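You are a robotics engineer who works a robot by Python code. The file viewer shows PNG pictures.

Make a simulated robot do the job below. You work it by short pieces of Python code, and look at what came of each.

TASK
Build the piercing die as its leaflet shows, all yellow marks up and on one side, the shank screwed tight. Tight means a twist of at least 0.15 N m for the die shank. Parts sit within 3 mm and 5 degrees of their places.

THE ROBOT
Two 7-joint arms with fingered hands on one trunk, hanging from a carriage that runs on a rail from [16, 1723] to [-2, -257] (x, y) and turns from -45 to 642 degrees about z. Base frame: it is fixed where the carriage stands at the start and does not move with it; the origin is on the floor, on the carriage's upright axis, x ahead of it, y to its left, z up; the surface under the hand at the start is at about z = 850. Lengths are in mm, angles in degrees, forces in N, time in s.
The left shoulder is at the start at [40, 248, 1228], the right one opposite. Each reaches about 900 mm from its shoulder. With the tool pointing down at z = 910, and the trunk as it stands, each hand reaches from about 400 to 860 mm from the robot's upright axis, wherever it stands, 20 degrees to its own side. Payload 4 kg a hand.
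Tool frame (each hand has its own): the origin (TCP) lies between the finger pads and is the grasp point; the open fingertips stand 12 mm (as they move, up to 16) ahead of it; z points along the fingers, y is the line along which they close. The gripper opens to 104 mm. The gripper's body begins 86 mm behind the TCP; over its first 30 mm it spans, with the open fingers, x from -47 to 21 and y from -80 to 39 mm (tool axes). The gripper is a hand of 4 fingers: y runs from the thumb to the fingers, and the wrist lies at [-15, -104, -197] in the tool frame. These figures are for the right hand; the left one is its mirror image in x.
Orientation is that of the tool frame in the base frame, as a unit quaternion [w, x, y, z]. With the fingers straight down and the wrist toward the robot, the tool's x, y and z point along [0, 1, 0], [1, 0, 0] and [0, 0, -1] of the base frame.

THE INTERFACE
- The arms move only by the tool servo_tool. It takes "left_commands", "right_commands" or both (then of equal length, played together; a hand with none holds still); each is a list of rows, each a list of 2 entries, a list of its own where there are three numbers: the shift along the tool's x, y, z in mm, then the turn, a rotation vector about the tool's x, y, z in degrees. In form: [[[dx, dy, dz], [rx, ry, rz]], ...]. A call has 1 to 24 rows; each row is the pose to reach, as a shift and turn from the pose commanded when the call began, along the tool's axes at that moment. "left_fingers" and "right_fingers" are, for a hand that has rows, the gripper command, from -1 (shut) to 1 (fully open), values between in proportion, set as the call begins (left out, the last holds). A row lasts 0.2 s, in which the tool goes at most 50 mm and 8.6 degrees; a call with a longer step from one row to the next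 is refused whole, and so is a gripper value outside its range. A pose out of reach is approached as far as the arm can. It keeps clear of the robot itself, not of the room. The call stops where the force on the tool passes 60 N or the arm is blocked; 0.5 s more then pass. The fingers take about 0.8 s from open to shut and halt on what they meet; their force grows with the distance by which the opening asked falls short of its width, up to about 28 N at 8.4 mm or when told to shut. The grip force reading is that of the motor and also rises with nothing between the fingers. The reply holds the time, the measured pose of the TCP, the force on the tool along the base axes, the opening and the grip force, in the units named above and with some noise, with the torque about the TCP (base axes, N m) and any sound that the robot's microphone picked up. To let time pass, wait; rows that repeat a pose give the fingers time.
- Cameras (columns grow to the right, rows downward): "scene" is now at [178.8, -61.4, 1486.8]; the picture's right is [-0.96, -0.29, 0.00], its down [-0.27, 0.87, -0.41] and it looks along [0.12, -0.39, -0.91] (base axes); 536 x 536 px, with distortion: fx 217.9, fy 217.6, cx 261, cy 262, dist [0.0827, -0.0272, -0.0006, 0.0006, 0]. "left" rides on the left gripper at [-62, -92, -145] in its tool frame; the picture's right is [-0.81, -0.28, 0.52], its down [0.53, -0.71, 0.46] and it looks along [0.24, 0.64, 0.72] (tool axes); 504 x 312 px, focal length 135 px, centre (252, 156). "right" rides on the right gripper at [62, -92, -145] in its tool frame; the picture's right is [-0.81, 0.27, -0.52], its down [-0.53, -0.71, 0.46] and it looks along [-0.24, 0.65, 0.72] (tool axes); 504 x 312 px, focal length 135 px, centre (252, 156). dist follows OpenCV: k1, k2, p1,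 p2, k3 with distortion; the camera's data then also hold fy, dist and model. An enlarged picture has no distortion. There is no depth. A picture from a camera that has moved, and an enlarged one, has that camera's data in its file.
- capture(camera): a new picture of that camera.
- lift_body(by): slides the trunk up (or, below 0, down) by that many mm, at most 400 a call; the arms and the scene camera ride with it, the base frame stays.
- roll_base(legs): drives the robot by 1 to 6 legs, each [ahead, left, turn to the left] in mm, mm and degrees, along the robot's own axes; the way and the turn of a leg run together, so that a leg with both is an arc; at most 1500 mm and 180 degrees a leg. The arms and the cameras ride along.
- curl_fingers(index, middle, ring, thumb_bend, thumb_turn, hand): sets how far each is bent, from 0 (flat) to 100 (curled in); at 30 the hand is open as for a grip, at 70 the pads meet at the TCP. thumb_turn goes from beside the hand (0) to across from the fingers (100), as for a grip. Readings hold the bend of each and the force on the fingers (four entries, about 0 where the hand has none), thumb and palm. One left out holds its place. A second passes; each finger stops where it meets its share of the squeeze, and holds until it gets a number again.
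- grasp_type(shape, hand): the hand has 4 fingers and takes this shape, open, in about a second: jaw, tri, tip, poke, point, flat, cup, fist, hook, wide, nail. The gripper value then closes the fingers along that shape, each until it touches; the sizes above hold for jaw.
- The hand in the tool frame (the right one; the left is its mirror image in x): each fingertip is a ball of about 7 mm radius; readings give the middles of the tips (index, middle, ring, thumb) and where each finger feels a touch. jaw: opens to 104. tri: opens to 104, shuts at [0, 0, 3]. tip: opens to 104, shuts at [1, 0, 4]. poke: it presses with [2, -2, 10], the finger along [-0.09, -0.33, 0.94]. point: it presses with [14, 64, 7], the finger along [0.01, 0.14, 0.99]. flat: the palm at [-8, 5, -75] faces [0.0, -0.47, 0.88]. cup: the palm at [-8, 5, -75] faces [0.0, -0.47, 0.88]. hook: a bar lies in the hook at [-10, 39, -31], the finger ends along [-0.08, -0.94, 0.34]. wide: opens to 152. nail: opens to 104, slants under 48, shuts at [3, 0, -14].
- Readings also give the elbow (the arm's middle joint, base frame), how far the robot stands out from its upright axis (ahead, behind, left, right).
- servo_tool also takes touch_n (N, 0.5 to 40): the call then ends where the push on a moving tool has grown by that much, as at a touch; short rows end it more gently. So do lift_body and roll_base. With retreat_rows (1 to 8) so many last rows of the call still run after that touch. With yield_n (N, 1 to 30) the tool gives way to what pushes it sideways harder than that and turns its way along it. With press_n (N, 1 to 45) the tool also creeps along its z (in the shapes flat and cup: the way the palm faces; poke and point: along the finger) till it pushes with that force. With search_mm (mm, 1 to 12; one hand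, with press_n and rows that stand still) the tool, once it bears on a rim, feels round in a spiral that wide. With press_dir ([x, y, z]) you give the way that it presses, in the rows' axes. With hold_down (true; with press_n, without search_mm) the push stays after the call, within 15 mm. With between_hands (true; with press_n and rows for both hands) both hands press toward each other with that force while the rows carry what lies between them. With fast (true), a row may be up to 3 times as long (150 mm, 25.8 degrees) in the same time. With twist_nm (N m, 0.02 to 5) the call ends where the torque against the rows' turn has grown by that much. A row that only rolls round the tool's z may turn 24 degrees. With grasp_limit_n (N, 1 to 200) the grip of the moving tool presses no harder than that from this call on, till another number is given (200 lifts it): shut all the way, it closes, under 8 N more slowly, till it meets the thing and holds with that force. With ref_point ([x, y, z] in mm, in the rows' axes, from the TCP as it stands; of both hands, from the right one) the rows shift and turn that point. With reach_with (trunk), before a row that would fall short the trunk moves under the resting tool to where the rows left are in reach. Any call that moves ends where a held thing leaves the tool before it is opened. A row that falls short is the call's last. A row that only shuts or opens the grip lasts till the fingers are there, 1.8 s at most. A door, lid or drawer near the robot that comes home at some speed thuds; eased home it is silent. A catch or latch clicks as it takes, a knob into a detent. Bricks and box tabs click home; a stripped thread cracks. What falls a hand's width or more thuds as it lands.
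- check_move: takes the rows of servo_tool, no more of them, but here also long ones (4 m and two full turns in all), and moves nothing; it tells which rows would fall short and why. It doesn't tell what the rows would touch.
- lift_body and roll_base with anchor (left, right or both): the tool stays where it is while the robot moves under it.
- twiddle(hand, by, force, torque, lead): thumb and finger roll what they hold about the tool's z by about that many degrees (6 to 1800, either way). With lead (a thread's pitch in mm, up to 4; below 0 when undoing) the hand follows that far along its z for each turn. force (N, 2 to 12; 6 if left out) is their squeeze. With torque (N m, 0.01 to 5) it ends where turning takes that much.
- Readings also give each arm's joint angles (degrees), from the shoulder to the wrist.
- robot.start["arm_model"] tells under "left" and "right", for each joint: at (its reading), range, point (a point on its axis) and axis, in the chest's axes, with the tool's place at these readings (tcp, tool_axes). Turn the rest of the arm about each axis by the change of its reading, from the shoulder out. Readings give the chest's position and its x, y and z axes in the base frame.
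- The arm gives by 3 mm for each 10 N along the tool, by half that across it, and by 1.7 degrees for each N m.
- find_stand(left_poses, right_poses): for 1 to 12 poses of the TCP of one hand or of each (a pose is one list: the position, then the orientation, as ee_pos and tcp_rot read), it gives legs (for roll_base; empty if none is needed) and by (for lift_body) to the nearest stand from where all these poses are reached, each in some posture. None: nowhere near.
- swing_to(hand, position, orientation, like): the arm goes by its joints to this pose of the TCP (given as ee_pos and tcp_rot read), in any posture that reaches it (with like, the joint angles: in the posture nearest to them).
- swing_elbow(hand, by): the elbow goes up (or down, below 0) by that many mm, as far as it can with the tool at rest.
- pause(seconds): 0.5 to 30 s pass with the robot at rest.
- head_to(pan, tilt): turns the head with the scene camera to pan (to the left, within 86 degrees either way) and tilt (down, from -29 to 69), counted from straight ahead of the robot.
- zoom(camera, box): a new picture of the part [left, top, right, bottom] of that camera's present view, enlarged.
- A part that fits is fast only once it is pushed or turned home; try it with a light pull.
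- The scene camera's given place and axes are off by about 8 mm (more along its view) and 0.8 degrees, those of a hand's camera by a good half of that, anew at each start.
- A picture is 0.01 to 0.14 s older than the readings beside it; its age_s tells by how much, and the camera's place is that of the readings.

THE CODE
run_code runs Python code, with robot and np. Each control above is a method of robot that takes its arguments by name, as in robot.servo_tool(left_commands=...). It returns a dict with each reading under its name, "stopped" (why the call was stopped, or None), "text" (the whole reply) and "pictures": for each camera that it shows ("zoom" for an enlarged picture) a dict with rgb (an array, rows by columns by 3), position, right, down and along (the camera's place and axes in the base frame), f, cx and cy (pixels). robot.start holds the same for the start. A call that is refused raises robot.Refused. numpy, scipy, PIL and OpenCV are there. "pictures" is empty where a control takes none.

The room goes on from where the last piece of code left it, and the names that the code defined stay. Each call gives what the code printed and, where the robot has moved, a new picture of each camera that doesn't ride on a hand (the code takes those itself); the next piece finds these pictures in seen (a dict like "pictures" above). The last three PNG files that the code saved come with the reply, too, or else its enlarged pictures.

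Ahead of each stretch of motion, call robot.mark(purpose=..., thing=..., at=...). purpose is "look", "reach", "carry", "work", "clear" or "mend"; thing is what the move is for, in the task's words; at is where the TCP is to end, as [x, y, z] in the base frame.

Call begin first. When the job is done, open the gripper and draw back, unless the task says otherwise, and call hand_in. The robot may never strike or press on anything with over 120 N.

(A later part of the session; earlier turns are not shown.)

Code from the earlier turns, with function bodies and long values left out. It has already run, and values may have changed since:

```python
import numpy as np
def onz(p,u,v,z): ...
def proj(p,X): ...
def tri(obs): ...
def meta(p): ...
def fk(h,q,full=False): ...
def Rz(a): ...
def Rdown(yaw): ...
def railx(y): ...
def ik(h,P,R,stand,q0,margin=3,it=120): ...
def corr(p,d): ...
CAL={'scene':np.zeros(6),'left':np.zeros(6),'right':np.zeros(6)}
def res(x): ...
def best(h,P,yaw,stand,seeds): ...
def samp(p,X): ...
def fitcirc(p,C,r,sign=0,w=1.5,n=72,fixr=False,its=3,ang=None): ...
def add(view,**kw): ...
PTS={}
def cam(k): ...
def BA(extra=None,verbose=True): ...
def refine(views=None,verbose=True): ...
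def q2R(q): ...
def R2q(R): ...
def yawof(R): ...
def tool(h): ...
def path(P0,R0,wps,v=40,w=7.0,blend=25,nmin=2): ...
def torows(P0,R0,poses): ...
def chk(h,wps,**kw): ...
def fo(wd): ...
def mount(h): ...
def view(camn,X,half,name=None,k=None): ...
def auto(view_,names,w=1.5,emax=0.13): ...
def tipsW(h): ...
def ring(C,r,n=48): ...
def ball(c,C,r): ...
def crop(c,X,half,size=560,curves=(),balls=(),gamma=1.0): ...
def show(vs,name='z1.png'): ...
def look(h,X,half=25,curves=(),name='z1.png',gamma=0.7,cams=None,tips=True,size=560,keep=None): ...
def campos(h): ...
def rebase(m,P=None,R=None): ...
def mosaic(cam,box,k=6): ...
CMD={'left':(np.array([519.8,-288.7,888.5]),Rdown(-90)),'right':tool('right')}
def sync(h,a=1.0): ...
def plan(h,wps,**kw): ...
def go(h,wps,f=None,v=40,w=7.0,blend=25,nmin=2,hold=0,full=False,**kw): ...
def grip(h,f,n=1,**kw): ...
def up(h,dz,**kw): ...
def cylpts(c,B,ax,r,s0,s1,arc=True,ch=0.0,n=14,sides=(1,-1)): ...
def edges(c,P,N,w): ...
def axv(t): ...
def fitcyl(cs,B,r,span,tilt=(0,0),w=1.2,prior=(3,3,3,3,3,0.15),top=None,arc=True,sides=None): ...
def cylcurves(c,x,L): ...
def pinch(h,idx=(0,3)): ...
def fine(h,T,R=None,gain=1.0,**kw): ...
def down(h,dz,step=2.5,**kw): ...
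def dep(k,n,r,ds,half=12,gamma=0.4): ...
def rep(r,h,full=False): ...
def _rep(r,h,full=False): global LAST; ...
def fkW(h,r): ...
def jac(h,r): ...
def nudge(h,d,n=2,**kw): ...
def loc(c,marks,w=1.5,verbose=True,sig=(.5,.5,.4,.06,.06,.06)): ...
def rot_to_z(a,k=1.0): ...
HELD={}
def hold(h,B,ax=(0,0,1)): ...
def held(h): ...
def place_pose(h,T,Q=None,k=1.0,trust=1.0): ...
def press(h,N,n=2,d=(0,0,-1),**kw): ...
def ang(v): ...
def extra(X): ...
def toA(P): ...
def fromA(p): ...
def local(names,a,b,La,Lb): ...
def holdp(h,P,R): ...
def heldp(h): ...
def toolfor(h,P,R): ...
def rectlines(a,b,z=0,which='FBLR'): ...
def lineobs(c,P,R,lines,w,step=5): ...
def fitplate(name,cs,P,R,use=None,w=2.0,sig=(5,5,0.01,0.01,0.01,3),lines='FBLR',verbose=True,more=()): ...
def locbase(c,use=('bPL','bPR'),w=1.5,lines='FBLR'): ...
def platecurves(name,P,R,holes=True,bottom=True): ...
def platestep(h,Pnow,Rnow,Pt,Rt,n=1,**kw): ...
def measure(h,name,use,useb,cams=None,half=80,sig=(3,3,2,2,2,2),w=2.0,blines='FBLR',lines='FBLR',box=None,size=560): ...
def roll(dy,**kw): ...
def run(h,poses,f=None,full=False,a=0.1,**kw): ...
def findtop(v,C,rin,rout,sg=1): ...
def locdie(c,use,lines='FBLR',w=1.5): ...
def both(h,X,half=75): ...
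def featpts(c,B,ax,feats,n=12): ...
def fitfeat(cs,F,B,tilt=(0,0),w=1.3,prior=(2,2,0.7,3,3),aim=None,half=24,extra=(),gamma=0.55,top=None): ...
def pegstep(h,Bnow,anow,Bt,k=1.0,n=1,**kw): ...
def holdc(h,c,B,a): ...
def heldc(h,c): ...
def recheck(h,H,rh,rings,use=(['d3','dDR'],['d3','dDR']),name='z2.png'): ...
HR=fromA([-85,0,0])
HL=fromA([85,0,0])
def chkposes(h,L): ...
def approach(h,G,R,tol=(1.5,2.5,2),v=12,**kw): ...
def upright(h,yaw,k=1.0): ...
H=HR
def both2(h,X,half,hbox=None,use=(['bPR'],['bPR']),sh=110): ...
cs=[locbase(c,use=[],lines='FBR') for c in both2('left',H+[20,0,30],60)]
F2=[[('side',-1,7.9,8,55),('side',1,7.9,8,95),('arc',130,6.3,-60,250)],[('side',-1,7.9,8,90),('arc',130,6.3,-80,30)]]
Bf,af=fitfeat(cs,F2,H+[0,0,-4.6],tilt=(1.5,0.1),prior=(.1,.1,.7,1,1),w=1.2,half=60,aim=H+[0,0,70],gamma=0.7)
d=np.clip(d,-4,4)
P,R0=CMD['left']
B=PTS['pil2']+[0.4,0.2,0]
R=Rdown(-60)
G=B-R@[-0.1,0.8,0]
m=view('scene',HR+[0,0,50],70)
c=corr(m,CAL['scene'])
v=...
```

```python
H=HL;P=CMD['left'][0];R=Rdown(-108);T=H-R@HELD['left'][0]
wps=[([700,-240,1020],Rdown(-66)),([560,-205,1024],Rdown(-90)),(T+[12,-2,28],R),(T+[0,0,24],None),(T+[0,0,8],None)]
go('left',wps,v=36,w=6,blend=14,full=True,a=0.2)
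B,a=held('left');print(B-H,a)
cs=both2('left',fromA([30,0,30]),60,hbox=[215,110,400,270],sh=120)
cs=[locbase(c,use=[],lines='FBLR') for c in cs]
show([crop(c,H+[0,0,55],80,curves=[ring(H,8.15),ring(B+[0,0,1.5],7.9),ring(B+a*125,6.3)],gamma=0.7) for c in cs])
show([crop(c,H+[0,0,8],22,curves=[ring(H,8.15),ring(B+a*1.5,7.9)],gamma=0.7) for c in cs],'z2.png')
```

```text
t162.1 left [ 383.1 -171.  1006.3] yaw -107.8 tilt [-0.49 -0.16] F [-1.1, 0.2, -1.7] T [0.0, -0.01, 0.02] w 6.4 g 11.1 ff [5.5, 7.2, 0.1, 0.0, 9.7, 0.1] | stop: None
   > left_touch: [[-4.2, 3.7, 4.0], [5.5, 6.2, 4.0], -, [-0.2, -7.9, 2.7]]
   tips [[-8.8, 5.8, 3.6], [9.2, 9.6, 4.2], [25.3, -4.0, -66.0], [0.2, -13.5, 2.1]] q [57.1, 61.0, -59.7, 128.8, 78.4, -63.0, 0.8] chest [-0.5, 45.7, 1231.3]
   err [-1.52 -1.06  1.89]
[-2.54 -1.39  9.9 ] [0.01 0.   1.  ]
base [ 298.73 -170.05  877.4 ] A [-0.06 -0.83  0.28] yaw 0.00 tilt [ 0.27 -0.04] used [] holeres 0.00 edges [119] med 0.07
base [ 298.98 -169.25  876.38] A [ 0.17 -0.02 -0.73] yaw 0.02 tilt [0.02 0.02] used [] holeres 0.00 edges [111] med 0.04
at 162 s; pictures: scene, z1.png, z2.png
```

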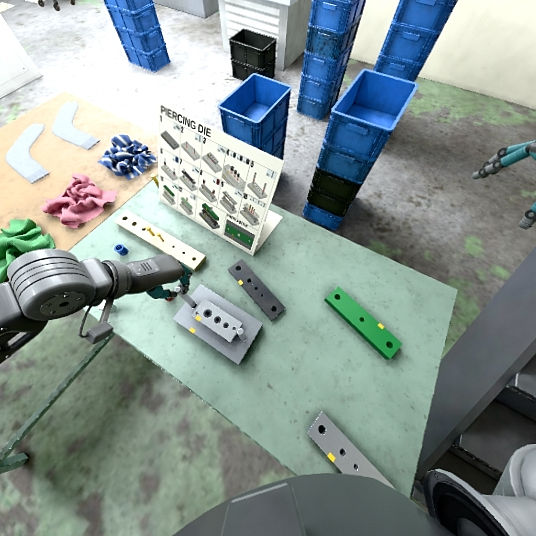

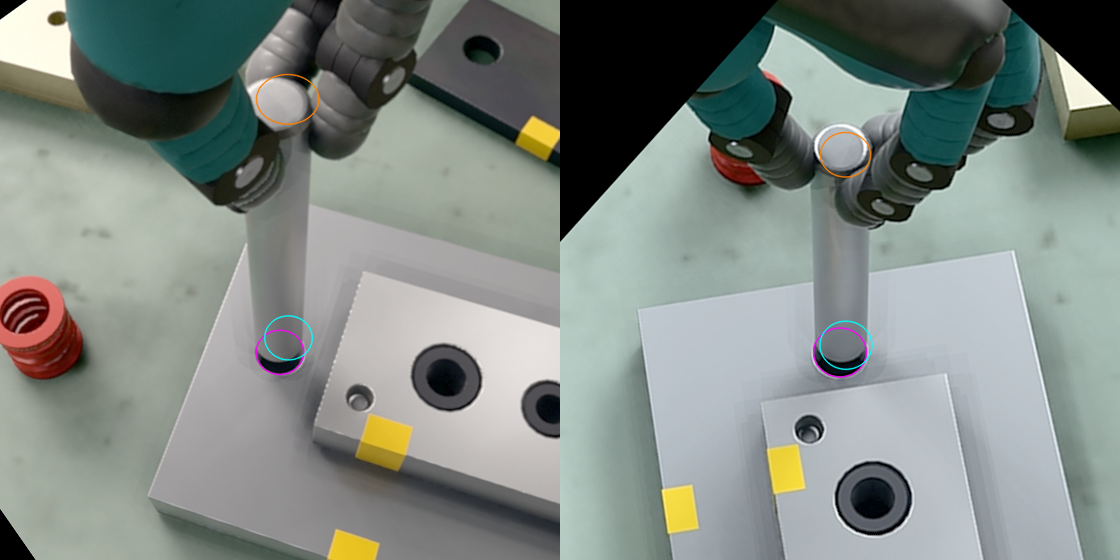

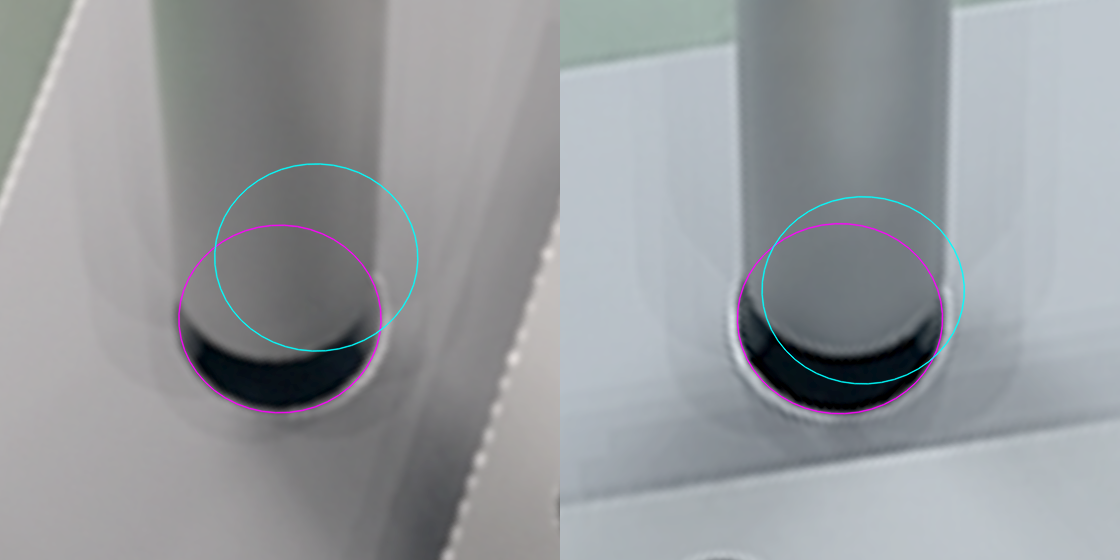

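```python
FP=[[('side',-1,7.9,4,55),('side',1,7.9,4,95),('arc',125,6.3,-60,250),('arc',1.5,7.9,-50,50)],[('side',-1,7.9,4,90),('side',1,7.9,4,60),('arc',1.5,7.9,-70,70),('arc',125,6.3,-180,180)]]
Bf,af=fitfeat(cs,FP,H+[0.55,-0.3,10],tilt=(0,0),prior=(1,1,1,1,1),w=1.0,half=60,aim=H+[0,0,65],gamma=0.7);print(Bf-H)
holdc('left',cs[0],Bf,af)
robot.mark(purpose='work',thing='second guide pillar',at=[383,-171,976])
d=H-Bf;d[2]-=5
r=nudge('left',d,n=1,touch_n=3.5,full=True)
print(held('left')[0]-H)
if not r['stopped'] and r['left_wrist_force'][2]<-0.5:
    down('left',18,step=3.6,touch_n=6,full=True,a=0);print(held('left')[0]-H)
v=look('left',H+[0,0,55],75,curves=[ring(H,8.15),ring(H+[0,0,105],6.3)],tips=False,gamma=0.8,name='z2.png')
```

```text
fit bottom [ 384.36 -170.42  885.5 ] tilt [ 0.32 -0.1 ] moved [ 0.01 -0.06 -1.61] n [45, 46] med 0.06
[ 0.56 -0.36  8.39]
t163.1 left [ 383.1 -170.5  993.5] yaw -107.8 tilt [-0.49 -0.16] F [-0.3, 0.4, -0.7] T [-0.01, 0.01, 0.02] w 6.4 g 11.3 ff [5.5, 7.4, 0.0, 0.1, 9.8, 0.0] | stop: None
   > left_touch: [[-4.6, 3.3, 3.8], [5.7, 6.1, 3.4], -, [-0.5, -7.8, 2.7]]
   tips [[-8.8, 5.8, 3.6], [9.2, 9.6, 4.2], [25.3, -4.0, -66.0], [0.2, -13.5, 2.1]] q [55.7, 61.4, -60.4, 128.7, 77.1, -61.6, 0.3] chest [-0.5, 45.7, 1231.3]
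   err [-0.66 -0.71  2.1 ]
[ 0.56  0.14 -4.41]
t164.9 left [ 383.2 -170.5  978.3] yaw -107.8 tilt [-0.49 -0.16] F [-0.6, -0.4, -0.8] T [0.0, 0.0, 0.04] w 6.0 g 11.8 ff [4.5, 7.3, 0.1, 0.0, 9.9, 0.1] | stop: stopped in row 5 (left hand): the force on the tool changed by as much as was asked; the commanded pose now lies on the row's line, as far along as the tool got
   > left_touch: [[-5.3, 2.9, 4.6], [6.4, 6.6, 4.0], -, [0.2, -8.4, 2.6]]
   > stopped in row 5 (left hand): the force on the tool changed by as much as was asked; the commanded pose now lies on the row's line, as far along as the tool got
   tips [[-9.5, 5.1, 3.4], [9.2, 9.6, 4.2], [25.3, -4.0, -66.0], [-1.2, -13.8, 3.1]] q [54.1, 61.1, -61.2, 128.1, 75.3, -60.1, -0.2] chest [-0.4, 45.7, 1231.2]
   (resync, err [-0.56 -0.71  4.9 ] )
[  0.66   0.14 -19.61]
at 165 s; pictures: scene, z1.png, z2.png
```

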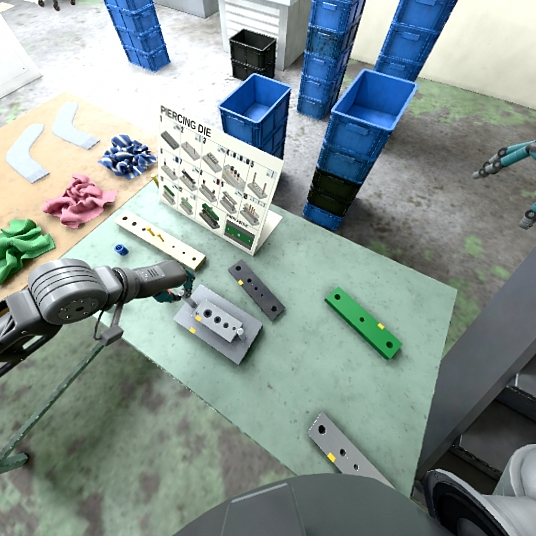

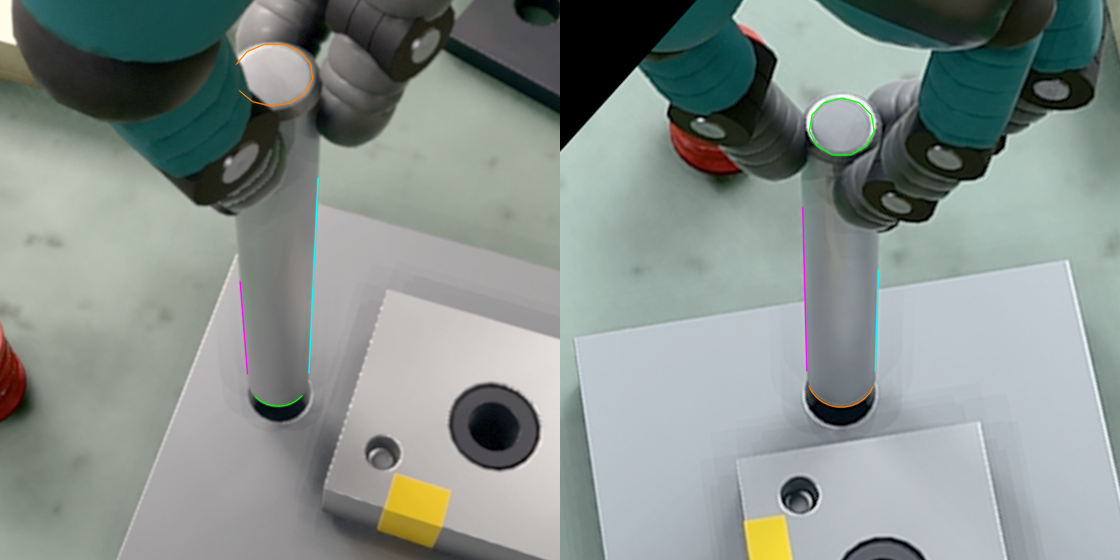

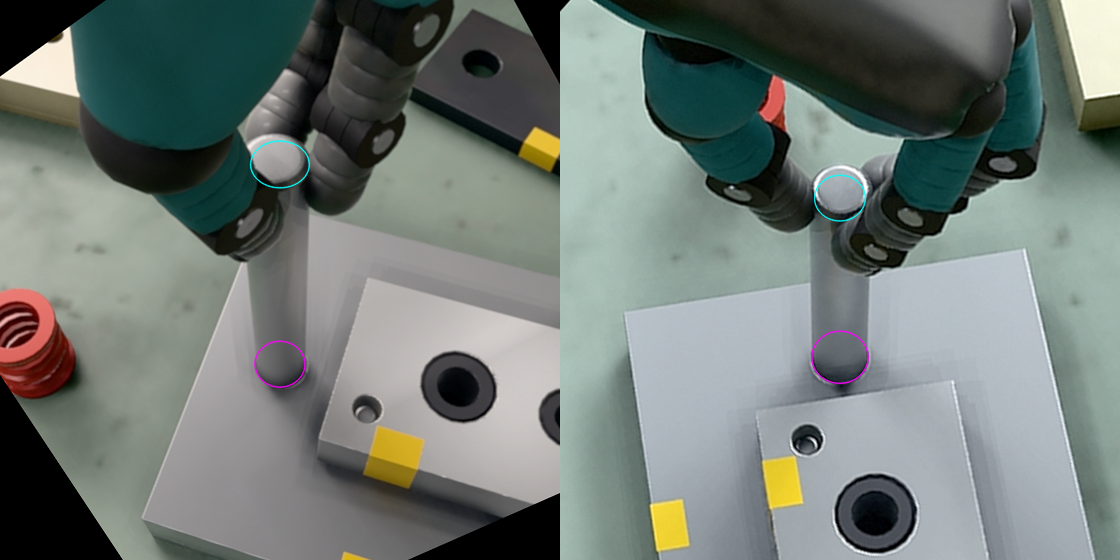

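```python
robot.mark(purpose='clear',thing='second guide pillar',at=[383,-170,1020])
grip('left',fo(44))
cs=[locbase(c,use=[],lines='FBLR') for c in both2('left',fromA([0,0,40]),60,hbox=[215,90,420,270],sh=130)]
def pilltop(cs,H):
    O=[]
    for c in cs:
        C,r,e=fitcirc(c,H+[0,0,107],6.4,0,w=1.5);O.append((c,*proj(c,C)[0]));print(c['cam'],C-H,r,e)
    X,res=tri(O);print('top',X-H,res);return X
XL=pilltop(cs,HL)
P,R0=CMD['left']
B=PTS['blue1'].copy();R=Rdown(-90);G=B-R@[-0.1,0.5,0];G[2]=878.8
robot.mark(purpose='reach',thing='first blue spring',at=[float(x) for x in G])
go('left',[(P+[0,0,38],None),([500,-180,1010],Rdown(-100)),(G+[0,0,70],R),(G+[0,0,22],None)],v=45,w=7.5,blend=16,full=True,a=0.5)
v=look('left',B,34,curves=[ring(B,13.3)],tips=(0,1,3),gamma=0.7);o=findtop(v,B,8.9,13.3)
```

```text
t166.2 left [ 383.3 -170.4  978.1] yaw -107.8 tilt [-0.49 -0.16] F [0.2, 0.0, 0.0] T [0.02, -0.02, 0.01] w 44.5 g 0.0 ff [0.0, 0.0, 0.0, 0.0, 0.0, 0.1] | stop: None
   tips [[-8.8, 29.6, 3.6], [7.6, 29.5, 3.5], [24.9, -6.1, -55.7], [0.5, -29.8, 2.3]] q [54.1, 61.1, -61.2, 128.1, 75.3, -60.2, -0.2] chest [-0.4, 45.7, 1231.3]
   err [ 0.1  0.1 -0.2]
base [ 298.34 -169.3   877.03] A [-0.46 -0.09 -0.08] yaw 0.02 tilt [ 0.27 -0.01] used [] holeres 0.00 edges [113] med 0.07
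base [ 298.91 -169.16  876.3 ] A [ 0.11  0.06 -0.81] yaw 0.01 tilt [ 0.03 -0.  ] used [] holeres 0.00 edges [131] med 0.04
left [ -1.36   0.94 107.  ] 6.534748029727671 0.12190966577862294
scene [ -0.25   0.37 107.  ] 6.708820836529137 0.05477491766330633
top [ -0.83   0.57 107.  ] [0.56, 0.56]
t168.8 left [ 697.9 -193.9  900.6] yaw -90.0 tilt [0.23 0.11] F [-0.4, -0.6, 0.4] T [-0.03, -0.01, 0.02] w 44.8 g 0.0 ff [0.0, 0.2, 0.0, 0.0, 0.1, 0.1] | stop: None
   tips [[-8.8, 29.6, 3.6], [7.6, 29.5, 3.5], [24.9, -6.1, -55.7], [0.5, -29.8, 2.3]] q [56.9, 48.6, -56.5, 68.9, 88.1, -57.6, -36.1] chest [-0.4, 45.7, 1230.6]
   err [ 0.17  1.94 -0.2 ]
left in [-0.52  1.93  0.  ] r8.46 e0.05 out [-0.5   1.96  0.  ] r13.27 e0.05
scene in [ 0.11 -0.13  0.  ] r8.56 e0.05 out [0.11 0.   0.  ] r13.36 e0.05
at 169 s; pictures: scene, z1.png
```

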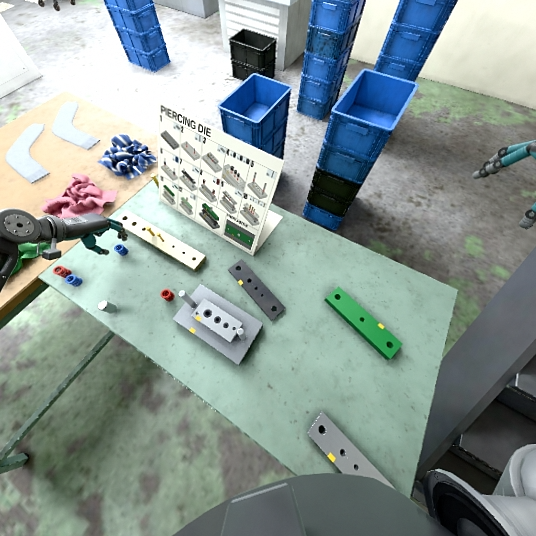

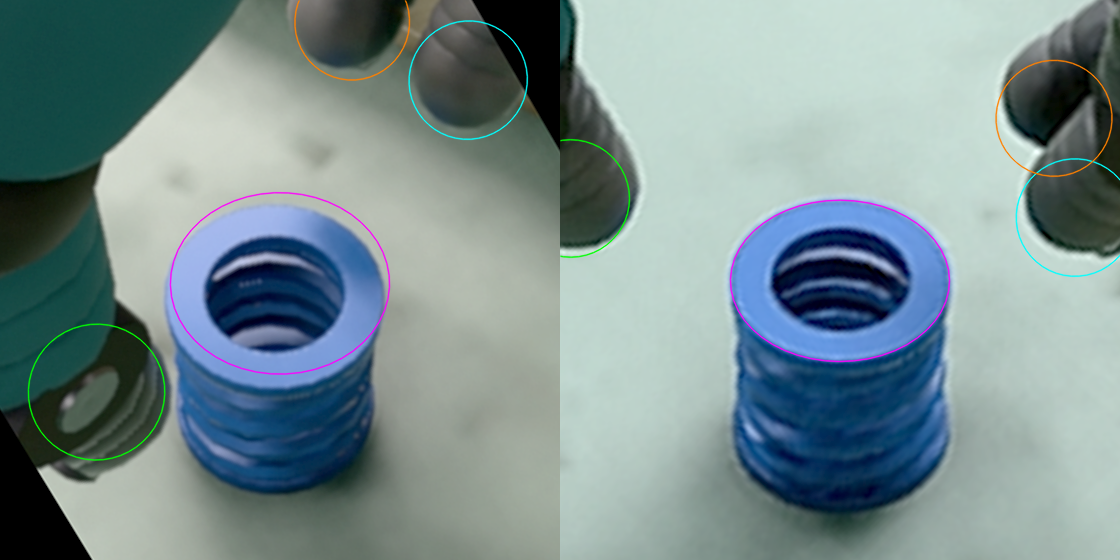

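```python
G=G+[0,0.8,0]
if approach('left',G,R,tol=(2.2,3,1.8)):
    grip('left',-1,grasp_limit_n=12)
    v=look('left',B,30,curves=[ring(B,13.3)],tips=(0,1,3),gamma=0.7,name='z2.png');o=findtop(v,B,8.5,13.3)
```

```text
t170.4 left [ 699.3 -196.2  878.9] yaw -90.0 tilt [0.34 0.11] F [-0.5, -0.7, 0.0] T [-0.02, 0.02, -0.04] w 44.8 g 0.0 ff [0.0, 0.0, 0.0, 0.1, 0.0, 0.0] | stop: None
   err [ 1.57 -1.16  0.1 ]
e [ 1.57  1.16 -0.1 ]
t171.9 left [ 699.4 -196.1  878.8] yaw -90.0 tilt [0.34 0.11] F [-0.5, -0.4, 0.2] T [-0.01, 0.01, -0.03] w 20.8 g 8.5 ff [2.1, 3.9, 0.0, 0.0, 6.0, 0.0] | stop: None
   > left_touch: [[-7.6, 12.1, 4.5], [6.9, 10.4, 4.5], -, [-1.1, -13.1, 2.8]]
   tips [[-9.2, 17.5, 4.3], [9.0, 16.3, 3.2], [24.9, -6.1, -55.7], [-1.6, -17.6, 3.1]] q [55.3, 47.3, -56.4, 66.7, 88.1, -55.9, -38.0] chest [-0.4, 45.7, 1230.5]
   err [ 1.36 -0.82 -0.02]
left in [-0.02  0.75  0.  ] r8.44 e0.06 out [-0.    0.71  0.  ] r13.14 e0.07
scene in [0.42 0.67 0.  ] r8.48 e0.05 out [0.4  0.67 0.  ] r13.27 e0.10
at 172 s; pictures: scene, z2.png
```

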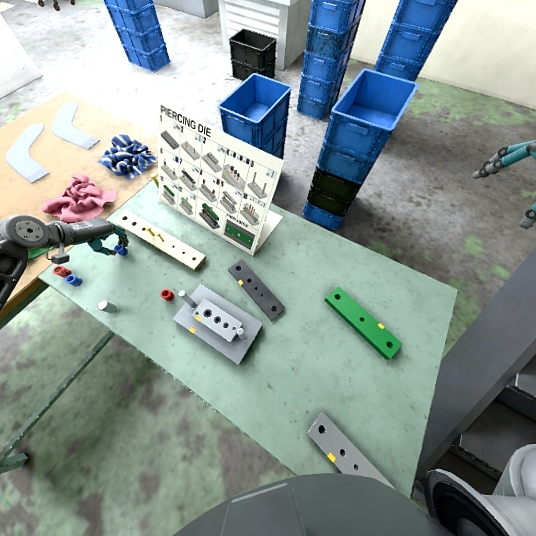

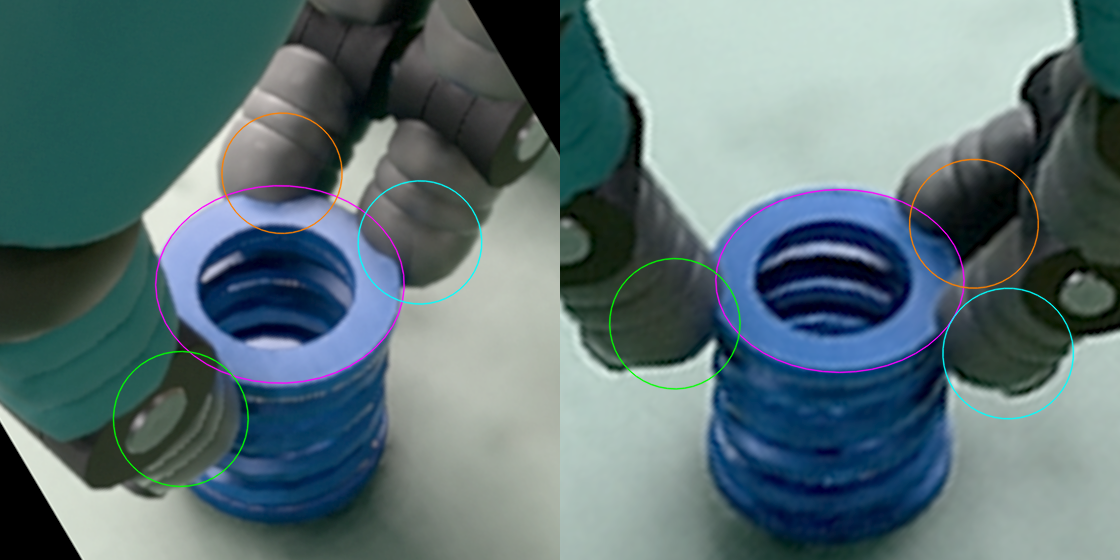

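```python
hold('left',[o[0][0],o[0][1],852.7])
TR_=HR+[0,0,107];TL_=HL+[-0.6,0.4,107]
robot.mark(purpose='carry',thing='first blue spring',at=[214,-168,914])
def carry_spring(T,yaw,first,hover=6,zc=1034):
    P=CMD['left'][0];R=Rdown(yaw);G=T-R@HELD['left'][0]
    go('left',first+[([G[0]+12,G[1],zc],R),(G+[0,0,hover],None)],v=42,w=7,blend=14,full=True,a=0.2)
    cs=both2('left',fromA([0,0,40]),60,hbox=[215,100,390,270],sh=135)
    cs=[locbase(c,use=[],lines='FBLR') for c in cs]
    B,a=held('left');print(B-T)
    return cs,B
cs,B=carry_spring(TR_,-130,[(CMD['left'][0]+[0,0,70],None),([480,-175,1036],Rdown(-105))])
show([crop(c,TR_+[0,0,14],32,curves=[ring(TR_,6.4),ring(B,13.3),ring(B+[0,0,27.7],8.5)],gamma=0.7) for c in cs])
```

```text
t175.8 left [ 215.8 -169.3 1019. ] yaw -130.0 tilt [ 0.03 -0.25] F [0.0, 0.5, -0.1] T [-0.03, -0.03, 0.0] w 16.7 g 12.0 ff [6.3, 5.5, 0.0, 0.0, 10.6, 0.0] | stop: None
   > left_touch: [[-7.2, 13.3, 3.9], [6.4, 9.0, 4.7], -, [-1.2, -11.4, 2.6]]
   tips [[-8.1, 16.9, 4.4], [7.7, 14.1, 4.5], [24.8, -4.5, -65.6], [0.3, -16.8, 2.7]] q [60.9, 42.9, -66.3, 138.1, 74.6, -70.3, 4.8] chest [-0.4, 45.7, 1230.7]
   err [0.79 0.69 2.8 ]
base [ 298.84 -170.32  877.08] A [ 0.05 -1.09 -0.04] yaw 0.06 tilt [ 0.04 -0.  ] used [] holeres 0.00 edges [81] med 0.04
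base [ 299.07 -169.24  876.29] A [ 0.27 -0.02 -0.82] yaw 0.02 tilt [-0.01 -0.01] used [] holeres 0.00 edges [87] med 0.04
[0.8  0.57 8.79]
at 176 s; pictures: scene, z1.png
```

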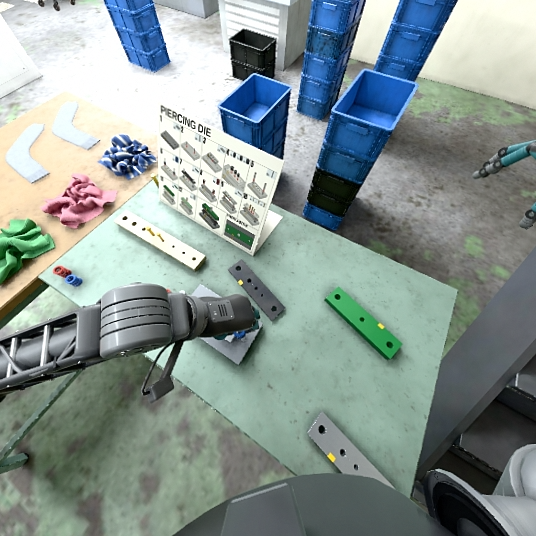

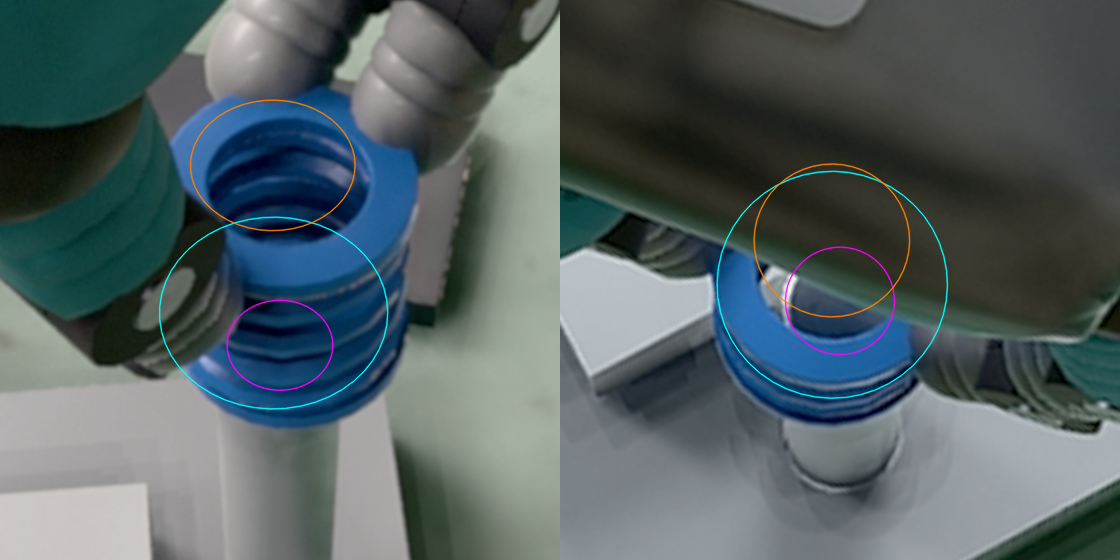

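```python
def guess(vs,pix,z):
    O=[(v,u-560*i,w) for i,(v,(u,w)) in enumerate(zip(vs,pix))];X,res=tri(O);print('tri',X,res,[onz(v,u,w,z) for v,u,w in O]);return X
FS=lambda Hs:[[('arc',Hs,8.46,-40,260),('arc',0,13.3,-40,70),('arc',Hs,13.3,0,110)],[('arc',Hs,8.55,-85,40),('arc',0,13.3,-70,50),('arc',Hs,13.3,-80,40)]]
Bf,af=fitfeat(cs,FS(27.7),B+[-2.2,1.7,0],extra=[ring(TR_,6.4)],prior=(1.5,1.5,1,2,2),w=1.0,half=30);print(Bf-TR_)
```

```text
fit bottom [ 212.44 -165.92  991.05] tilt [ 0.77 -1.93] moved [ 0.03  0.19 -1.85] n [34, 35] med 0.12
[-1.37  2.46  6.94]
at 176 s; pictures: z1.png
```

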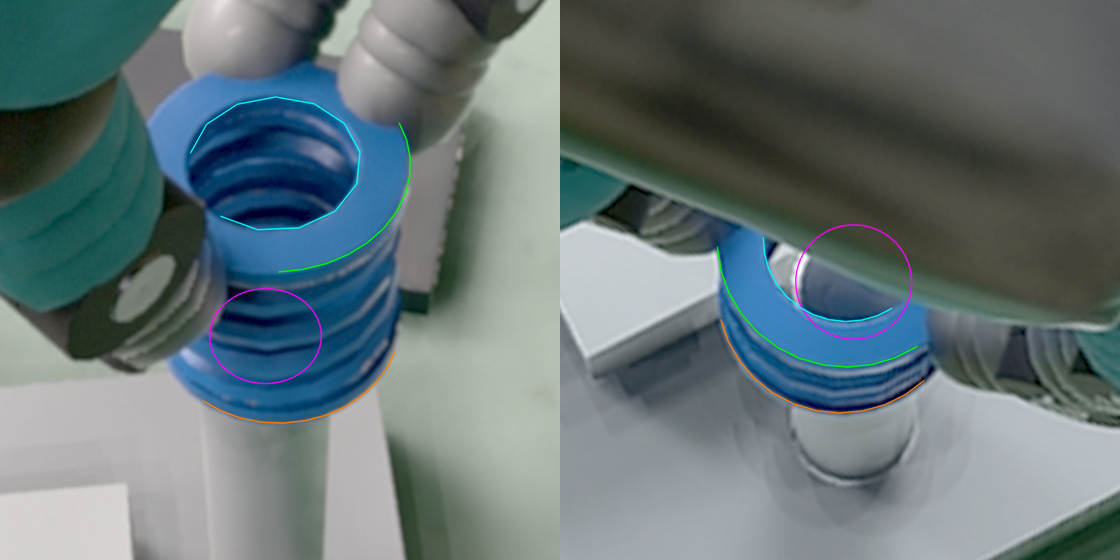

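```python
def thread(Bf,af,T,depth=8):
    holdc('left',cs[0],Bf,af)
    pegstep('left',Bf,af,T+[0,0,2.5],k=0.9)
    d=T-held('left')[0];print('left',d);d[:2]*=0.5;d[2]-=depth
    r=nudge('left',d,n=1,touch_n=2.5);print(held('left')[0]-T)
    return not r['stopped']
if thread(Bf,af,TR_):
    robot.mark(purpose='work',thing='first blue spring',at=[214,-168,915])
    z=tool('left')[0][2];down('left',z-915.5,step=5,touch_n=4,full=True,a=0);print(held('left')[0]-HR)
v=look('left',HR+[0,0,45],60,curves=[ring(HR,13.3)],tips=False,gamma=0.7,name='z2.png')
```

```text
t176.4 left [ 215.7 -170.8 1013.6] yaw -129.9 tilt [ 0.97 -1.69] F [0.4, 0.1, -0.3] T [0.02, 0.01, -0.03] w 16.7 g 12.1 ff [6.4, 5.6, 0.0, 0.0, 10.6, 0.0] | stop: None
   err [-0.5   0.66  1.15]
left [ 1.02 -0.25 -1.41]
t177.3 left [ 217.2 -170.2 1003.9] yaw -130.0 tilt [ 0.97 -1.69] F [-0.3, 0.3, -0.1] T [0.0, 0.04, 0.01] w 16.7 g 11.7 ff [6.4, 5.3, 0.1, 0.0, 10.6, 0.0] | stop: None
   err [0.49 1.38 0.86]
[ 0.49  0.85 -8.29]
t181.3 left [ 215.8 -170.7  911.7] yaw -129.9 tilt [ 0.97 -1.69] F [0.2, 0.5, -0.6] T [0.02, 0.02, -0.02] w 16.7 g 12.0 ff [6.4, 5.2, 0.0, 0.0, 10.7, 0.1] | stop: None
   > left_touch: [[-7.6, 12.6, 4.4], [6.8, 9.9, 4.5], -, [-0.4, -10.7, 2.6]]
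   tips [[-8.1, 16.9, 4.4], [7.7, 14.1, 4.5], [24.8, -4.5, -65.6], [0.3, -16.8, 2.7]] q [49.8, 45.0, -75.3, 134.0, 58.7, -60.3, -1.3] chest [-0.5, 45.8, 1230.7]
   err [-0.91  0.88 -2.94]
[-0.92  0.35  6.51]
at 181 s; pictures: scene, z2.png
```

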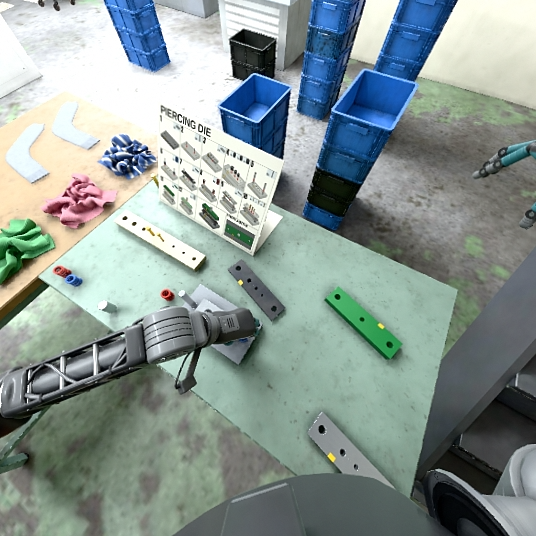

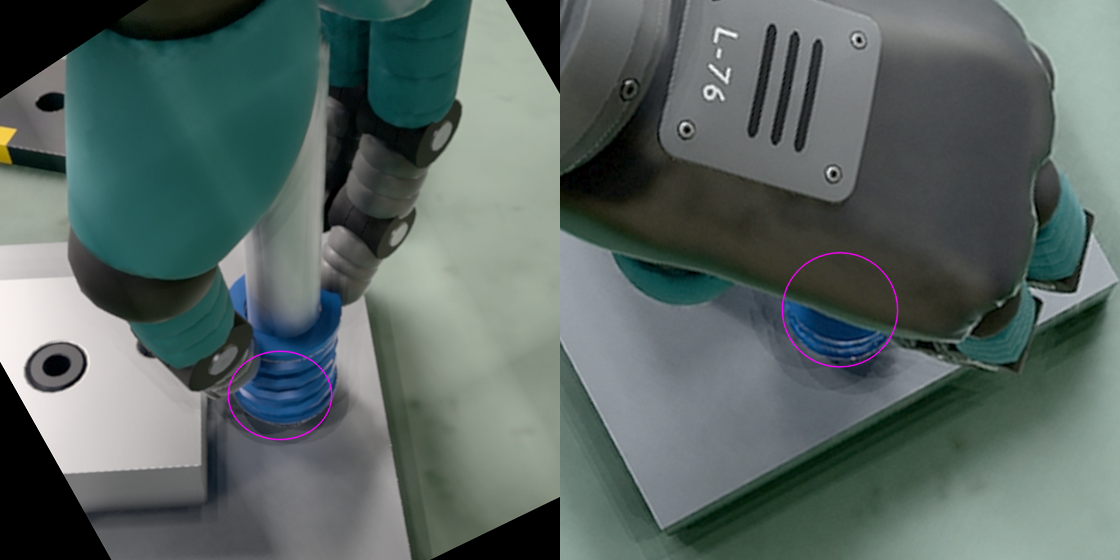

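```python
robot.mark(purpose='clear',thing='first blue spring',at=[215,-170,1015])
grip('left',fo(44))
P,R0=CMD['left']
B=PTS['blue2'].copy();R=Rdown(-90);G=B-R@[-0.1,0.5,0];G[2]=878.8
go('left',[(P+[0,0,92],None)],v=35,a=0)
robot.mark(purpose='reach',thing='second blue spring',at=[float(x) for x in G])
go('left',[(P+[15,3,112],None),([470,-120,1022],Rdown(-108)),(G+[-10,0,85],R),(G+[0,0,22],None)],v=46,w=7.5,blend=16,full=True,a=0.2)
v=look('left',B,34,curves=[ring(B,13.3)],tips=(0,1,3),gamma=0.7);o=findtop(v,B,8.5,13.3)
```

```text
t182.5 left [ 215.9 -171.   912.2] yaw -130.0 tilt [ 0.97 -1.69] F [0.8, 0.2, -0.3] T [0.01, -0.01, -0.02] w 44.1 g 0.1 ff [0.0, 0.0, 0.0, 0.0, 0.0, 0.0] | stop: None
   tips [[-8.7, 28.2, 3.8], [8.6, 29.7, 3.9], [24.4, -7.0, -57.2], [-0.5, -29.9, 3.4]] q [49.9, 45.0, -75.3, 134.1, 58.7, -60.3, -1.3] chest [-0.4, 45.7, 1230.7]
   err [-0.81  0.58 -2.44]
t183.9 left [ 217.3 -172.5 1005.7] yaw -130.0 tilt [ 0.97 -1.69] F [-0.4, -1.5, 1.3] T [-0.02, -0.01, -0.01] w 44.7 g 0.0 ff [0.0, 0.0, 0.0, 0.0, 0.0, 0.0] | stop: None
   err [ 0.59 -0.92 -0.94]
t187.4 left [735.5 -55.4 901.5] yaw -90.1 tilt [0.   0.11] F [0.3, -0.7, -0.4] T [0.0, 0.02, 0.02] w 44.7 g 0.1 ff [0.1, 0.1, 0.1, 0.0, 0.0, 0.0] | stop: None
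   tips [[-8.7, 28.2, 3.8], [8.6, 29.7, 3.9], [25.3, -7.2, -55.7], [-0.5, -29.9, 3.4]] q [50.0, 66.3, -54.9, 74.2, 103.7, -57.1, -50.0] chest [-0.2, 44.8, 1229.6]
   err [ 2.62 -3.32  0.7 ]
left in [ 1.17 -0.53  0.  ] r8.55 e0.04 out [ 1.11 -0.51  0.  ] r13.38 e0.05
scene in [ 0.09 -0.02  0.  ] r8.60 e0.05 out [ 0.12 -0.17  0.  ] r13.36 e0.06
at 187 s; pictures: scene, z1.png
```

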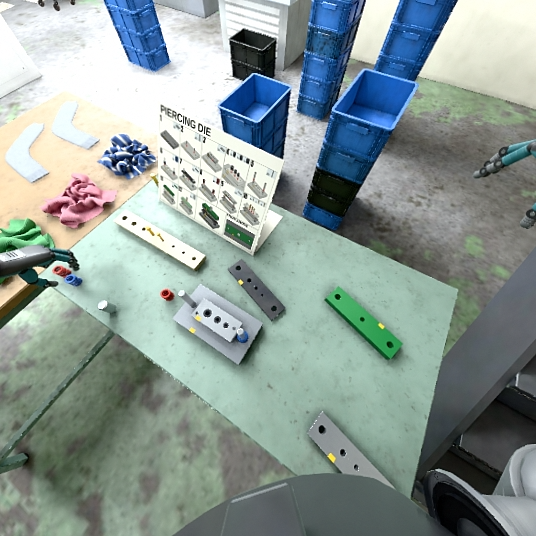

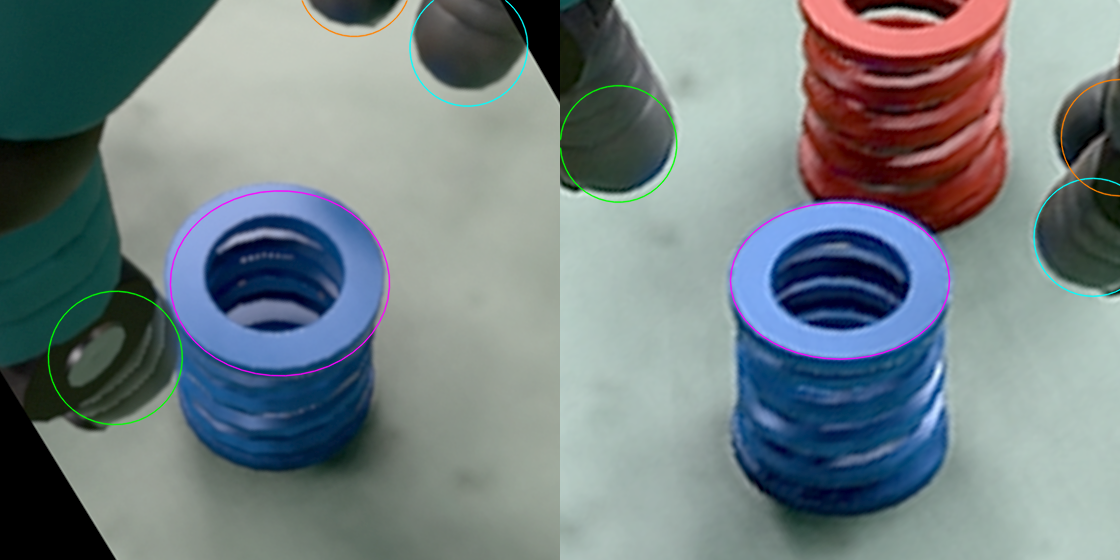

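```python
sync('left',0.45)
G=G+[0.4,-0.2,0]
if approach('left',G,R,tol=(2.2,3,1.8)):
    grip('left',-1,grasp_limit_n=12)
    v=look('left',B,30,curves=[ring(B,13.3)],tips=(0,1,3),gamma=0.7,name='z2.png');o=findtop(v,B,8.5,13.3)
    hold('left',[o[0][0],o[0][1],852.7])
    robot.mark(purpose='carry',thing='second blue spring',at=[384,-170,913])
    cs,B=carry_spring(TL_,-108,[(CMD['left'][0]+[0,0,85],None),([520,-130,1030],Rdown(-102))],zc=1032)
    show([crop(c,TL_+[0,0,14],32,curves=[ring(TL_,6.4),ring(B,13.3),ring(B+[0,0,27.7],8.5)],gamma=0.7) for c in cs])
```

```text
t188.8 left [734.2 -51.5 877.6] yaw -90.1 tilt [0.11 0.11] F [-0.6, -0.1, 0.6] T [-0.01, 0.01, 0.01] w 44.7 g 0.2 ff [0.0, 0.0, 0.0, 0.1, 0.1, 0.0] | stop: None
   err [ 0.92  0.78 -1.2 ]
e [ 0.92 -0.78  1.2 ]
t190.3 left [734.3 -51.5 877.3] yaw -90.1 tilt [0.11 0.11] F [-0.2, 0.2, 0.7] T [0.02, 0.02, 0.01] w 20.5 g 11.7 ff [4.0, 4.0, 0.0, 0.1, 8.2, 0.0] | stop: None
   > left_touch: [[-7.1, 10.4, 4.1], [7.6, 10.1, 4.7], -, [0.9, -13.5, 3.0]]
   tips [[-8.3, 14.9, 3.9], [9.4, 15.0, 3.1], [24.3, -7.3, -57.9], [0.2, -18.7, 2.5]] q [47.7, 65.5, -54.8, 73.0, 104.2, -55.1, -52.0] chest [-0.2, 44.7, 1229.5]
   err [ 0.84  0.62 -1.26]
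left in [0.96 0.99 0.  ] r7.49 e0.31 out [1.08 1.06 0.  ] r13.39 e0.29
scene in [1.08 1.36 0.  ] r8.59 e0.08 out [1.18 1.37 0.  ] r13.37 e0.09
t193.4 left [ 382.5 -171.4 1014.4] yaw -107.8 tilt [-0.02 -0.11] F [1.3, 0.1, 0.4] T [0.01, -0.01, 0.02] w 18.6 g 9.1 ff [4.0, 4.0, 0.1, 0.0, 7.1, 0.1] | stop: None
   > left_touch: [[-6.1, 9.1, 4.6], [8.1, 9.7, 4.5], -, [1.9, -14.3, 3.0]]
   tips [[-7.4, 14.1, 4.3], [8.9, 15.1, 3.7], [24.7, -3.7, -65.6], [0.2, -18.7, 2.5]] q [59.1, 61.2, -60.1, 129.3, 79.2, -63.7, 1.5] chest [1.2, 45.0, 1231.2]
   err [-1.32 -1.68 -0.31]
base [ 298.89 -170.65  876.68] A [ 0.1  -1.42 -0.43] yaw 0.11 tilt [ 0.09 -0.15] used [] holeres 0.00 edges [115] med 0.07
base [ 298.8  -169.17  876.59] A [-0.01  0.06 -0.52] yaw 0.01 tilt [0.01 0.  ] used [] holeres 0.00 edges [132] med 0.04
[-1.33 -1.73  5.69]
at 193 s; pictures: scene, z2.png, z1.png
```

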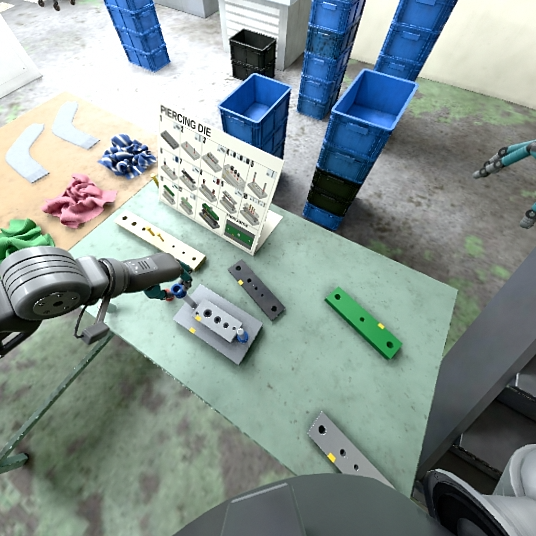

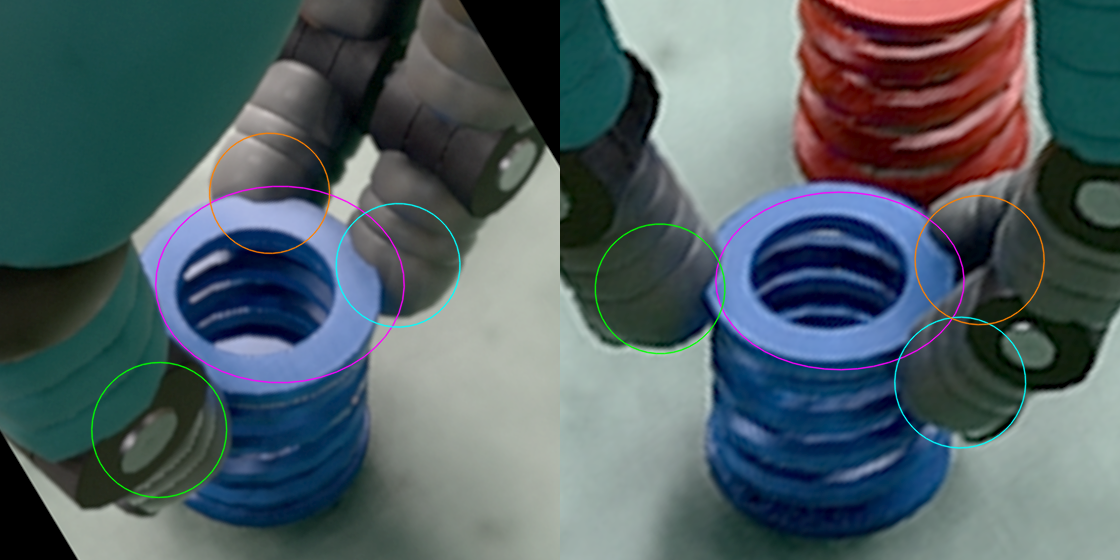

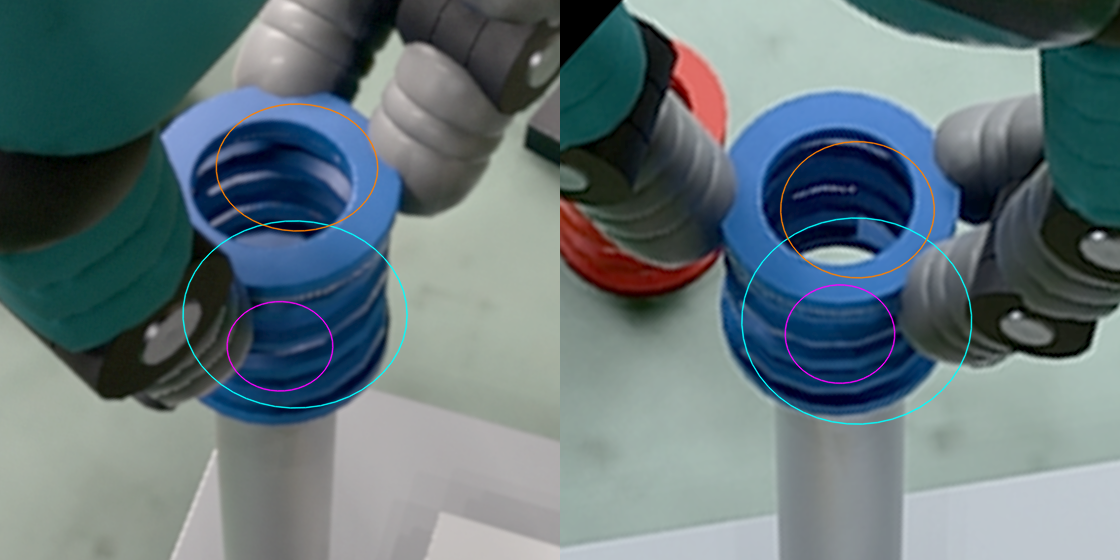

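```python
FS2=lambda Hs:[[('arc',Hs,8.46,-40,260),('arc',0,13.3,-40,70),('arc',Hs,13.3,0,100)],[('arc',Hs,8.55,-180,180),('arc',0,13.3,-70,40),('arc',Hs,13.3,130,240)]]
Bf,af=fitfeat(cs,FS2(27.7),B+[2.0,2.0,0],extra=[ring(TL_,6.4)],prior=(1.5,1.5,1,2,2),w=1.0,half=30);print(Bf-TL_)
if np.linalg.norm((Bf-TL_)[:2]-[0.7,0.25])<1.0 and thread(Bf,af,TL_):
    robot.mark(purpose='work',thing='second blue spring',at=[384,-170,913])
    z=tool('left')[0][2];down('left',z-914.5,step=5,touch_n=4,full=True,a=0);print(held('left')[0]-HL)
v=look('left',HL+[0,0,45],60,curves=[ring(HL,13.3)],tips=False,gamma=0.7,name='z2.png')
```

```text
fit bottom [ 383.55 -169.06  989.03] tilt [ 0.94 -0.25] moved [-0.33  0.34 -0.77] n [33, 28] med 0.12
[0.35 0.6  4.92]
t194.1 left [ 381.7 -169.7 1011.7] yaw -107.7 tilt [ 0.87 -0.37] F [-0.3, -0.5, -0.8] T [-0.01, 0.0, 0.01] w 18.6 g 8.4 ff [4.0, 3.9, 0.1, 0.0, 7.2, 0.1] | stop: None
   err [-1.13  0.86 -0.52]
left [ 0.06 -2.19 -2.23]
t195.1 left [ 381.7 -171.  1001.5] yaw -107.8 tilt [ 0.98 -0.39] F [0.4, -0.2, -0.7] T [-0.04, -0.01, 0.02] w 18.2 g 7.6 ff [3.4, 4.6, 0.1, 0.0, 7.2, 0.1] | stop: None
   err [-1.16  0.66 -0.5 ]
[-0.01  0.88 -7.97]
t199.1 left [ 381.3 -171.2  915.4] yaw -107.9 tilt [ 0.89 -0.26] F [0.2, 0.9, -0.1] T [-0.02, 0.01, 0.01] w 18.2 g 8.2 ff [3.2, 4.6, 0.0, 0.1, 7.3, 0.1] | stop: None
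   > left_touch: [[-6.3, 9.3, 3.7], [8.8, 10.5, 4.2], -, [1.9, -13.8, 2.5]]
   tips [[-7.4, 14.1, 4.3], [8.9, 15.1, 3.7], [24.7, -3.7, -65.6], [0.8, -19.2, 2.4]] q [49.1, 60.3, -66.2, 126.1, 66.5, -54.0, -0.7] chest [1.2, 45.0, 1231.2]
   err [-1.56  0.46  0.4 ]
[-1.05  1.14 12.93]
at 199 s; pictures: scene, z1.png, z2.png
```

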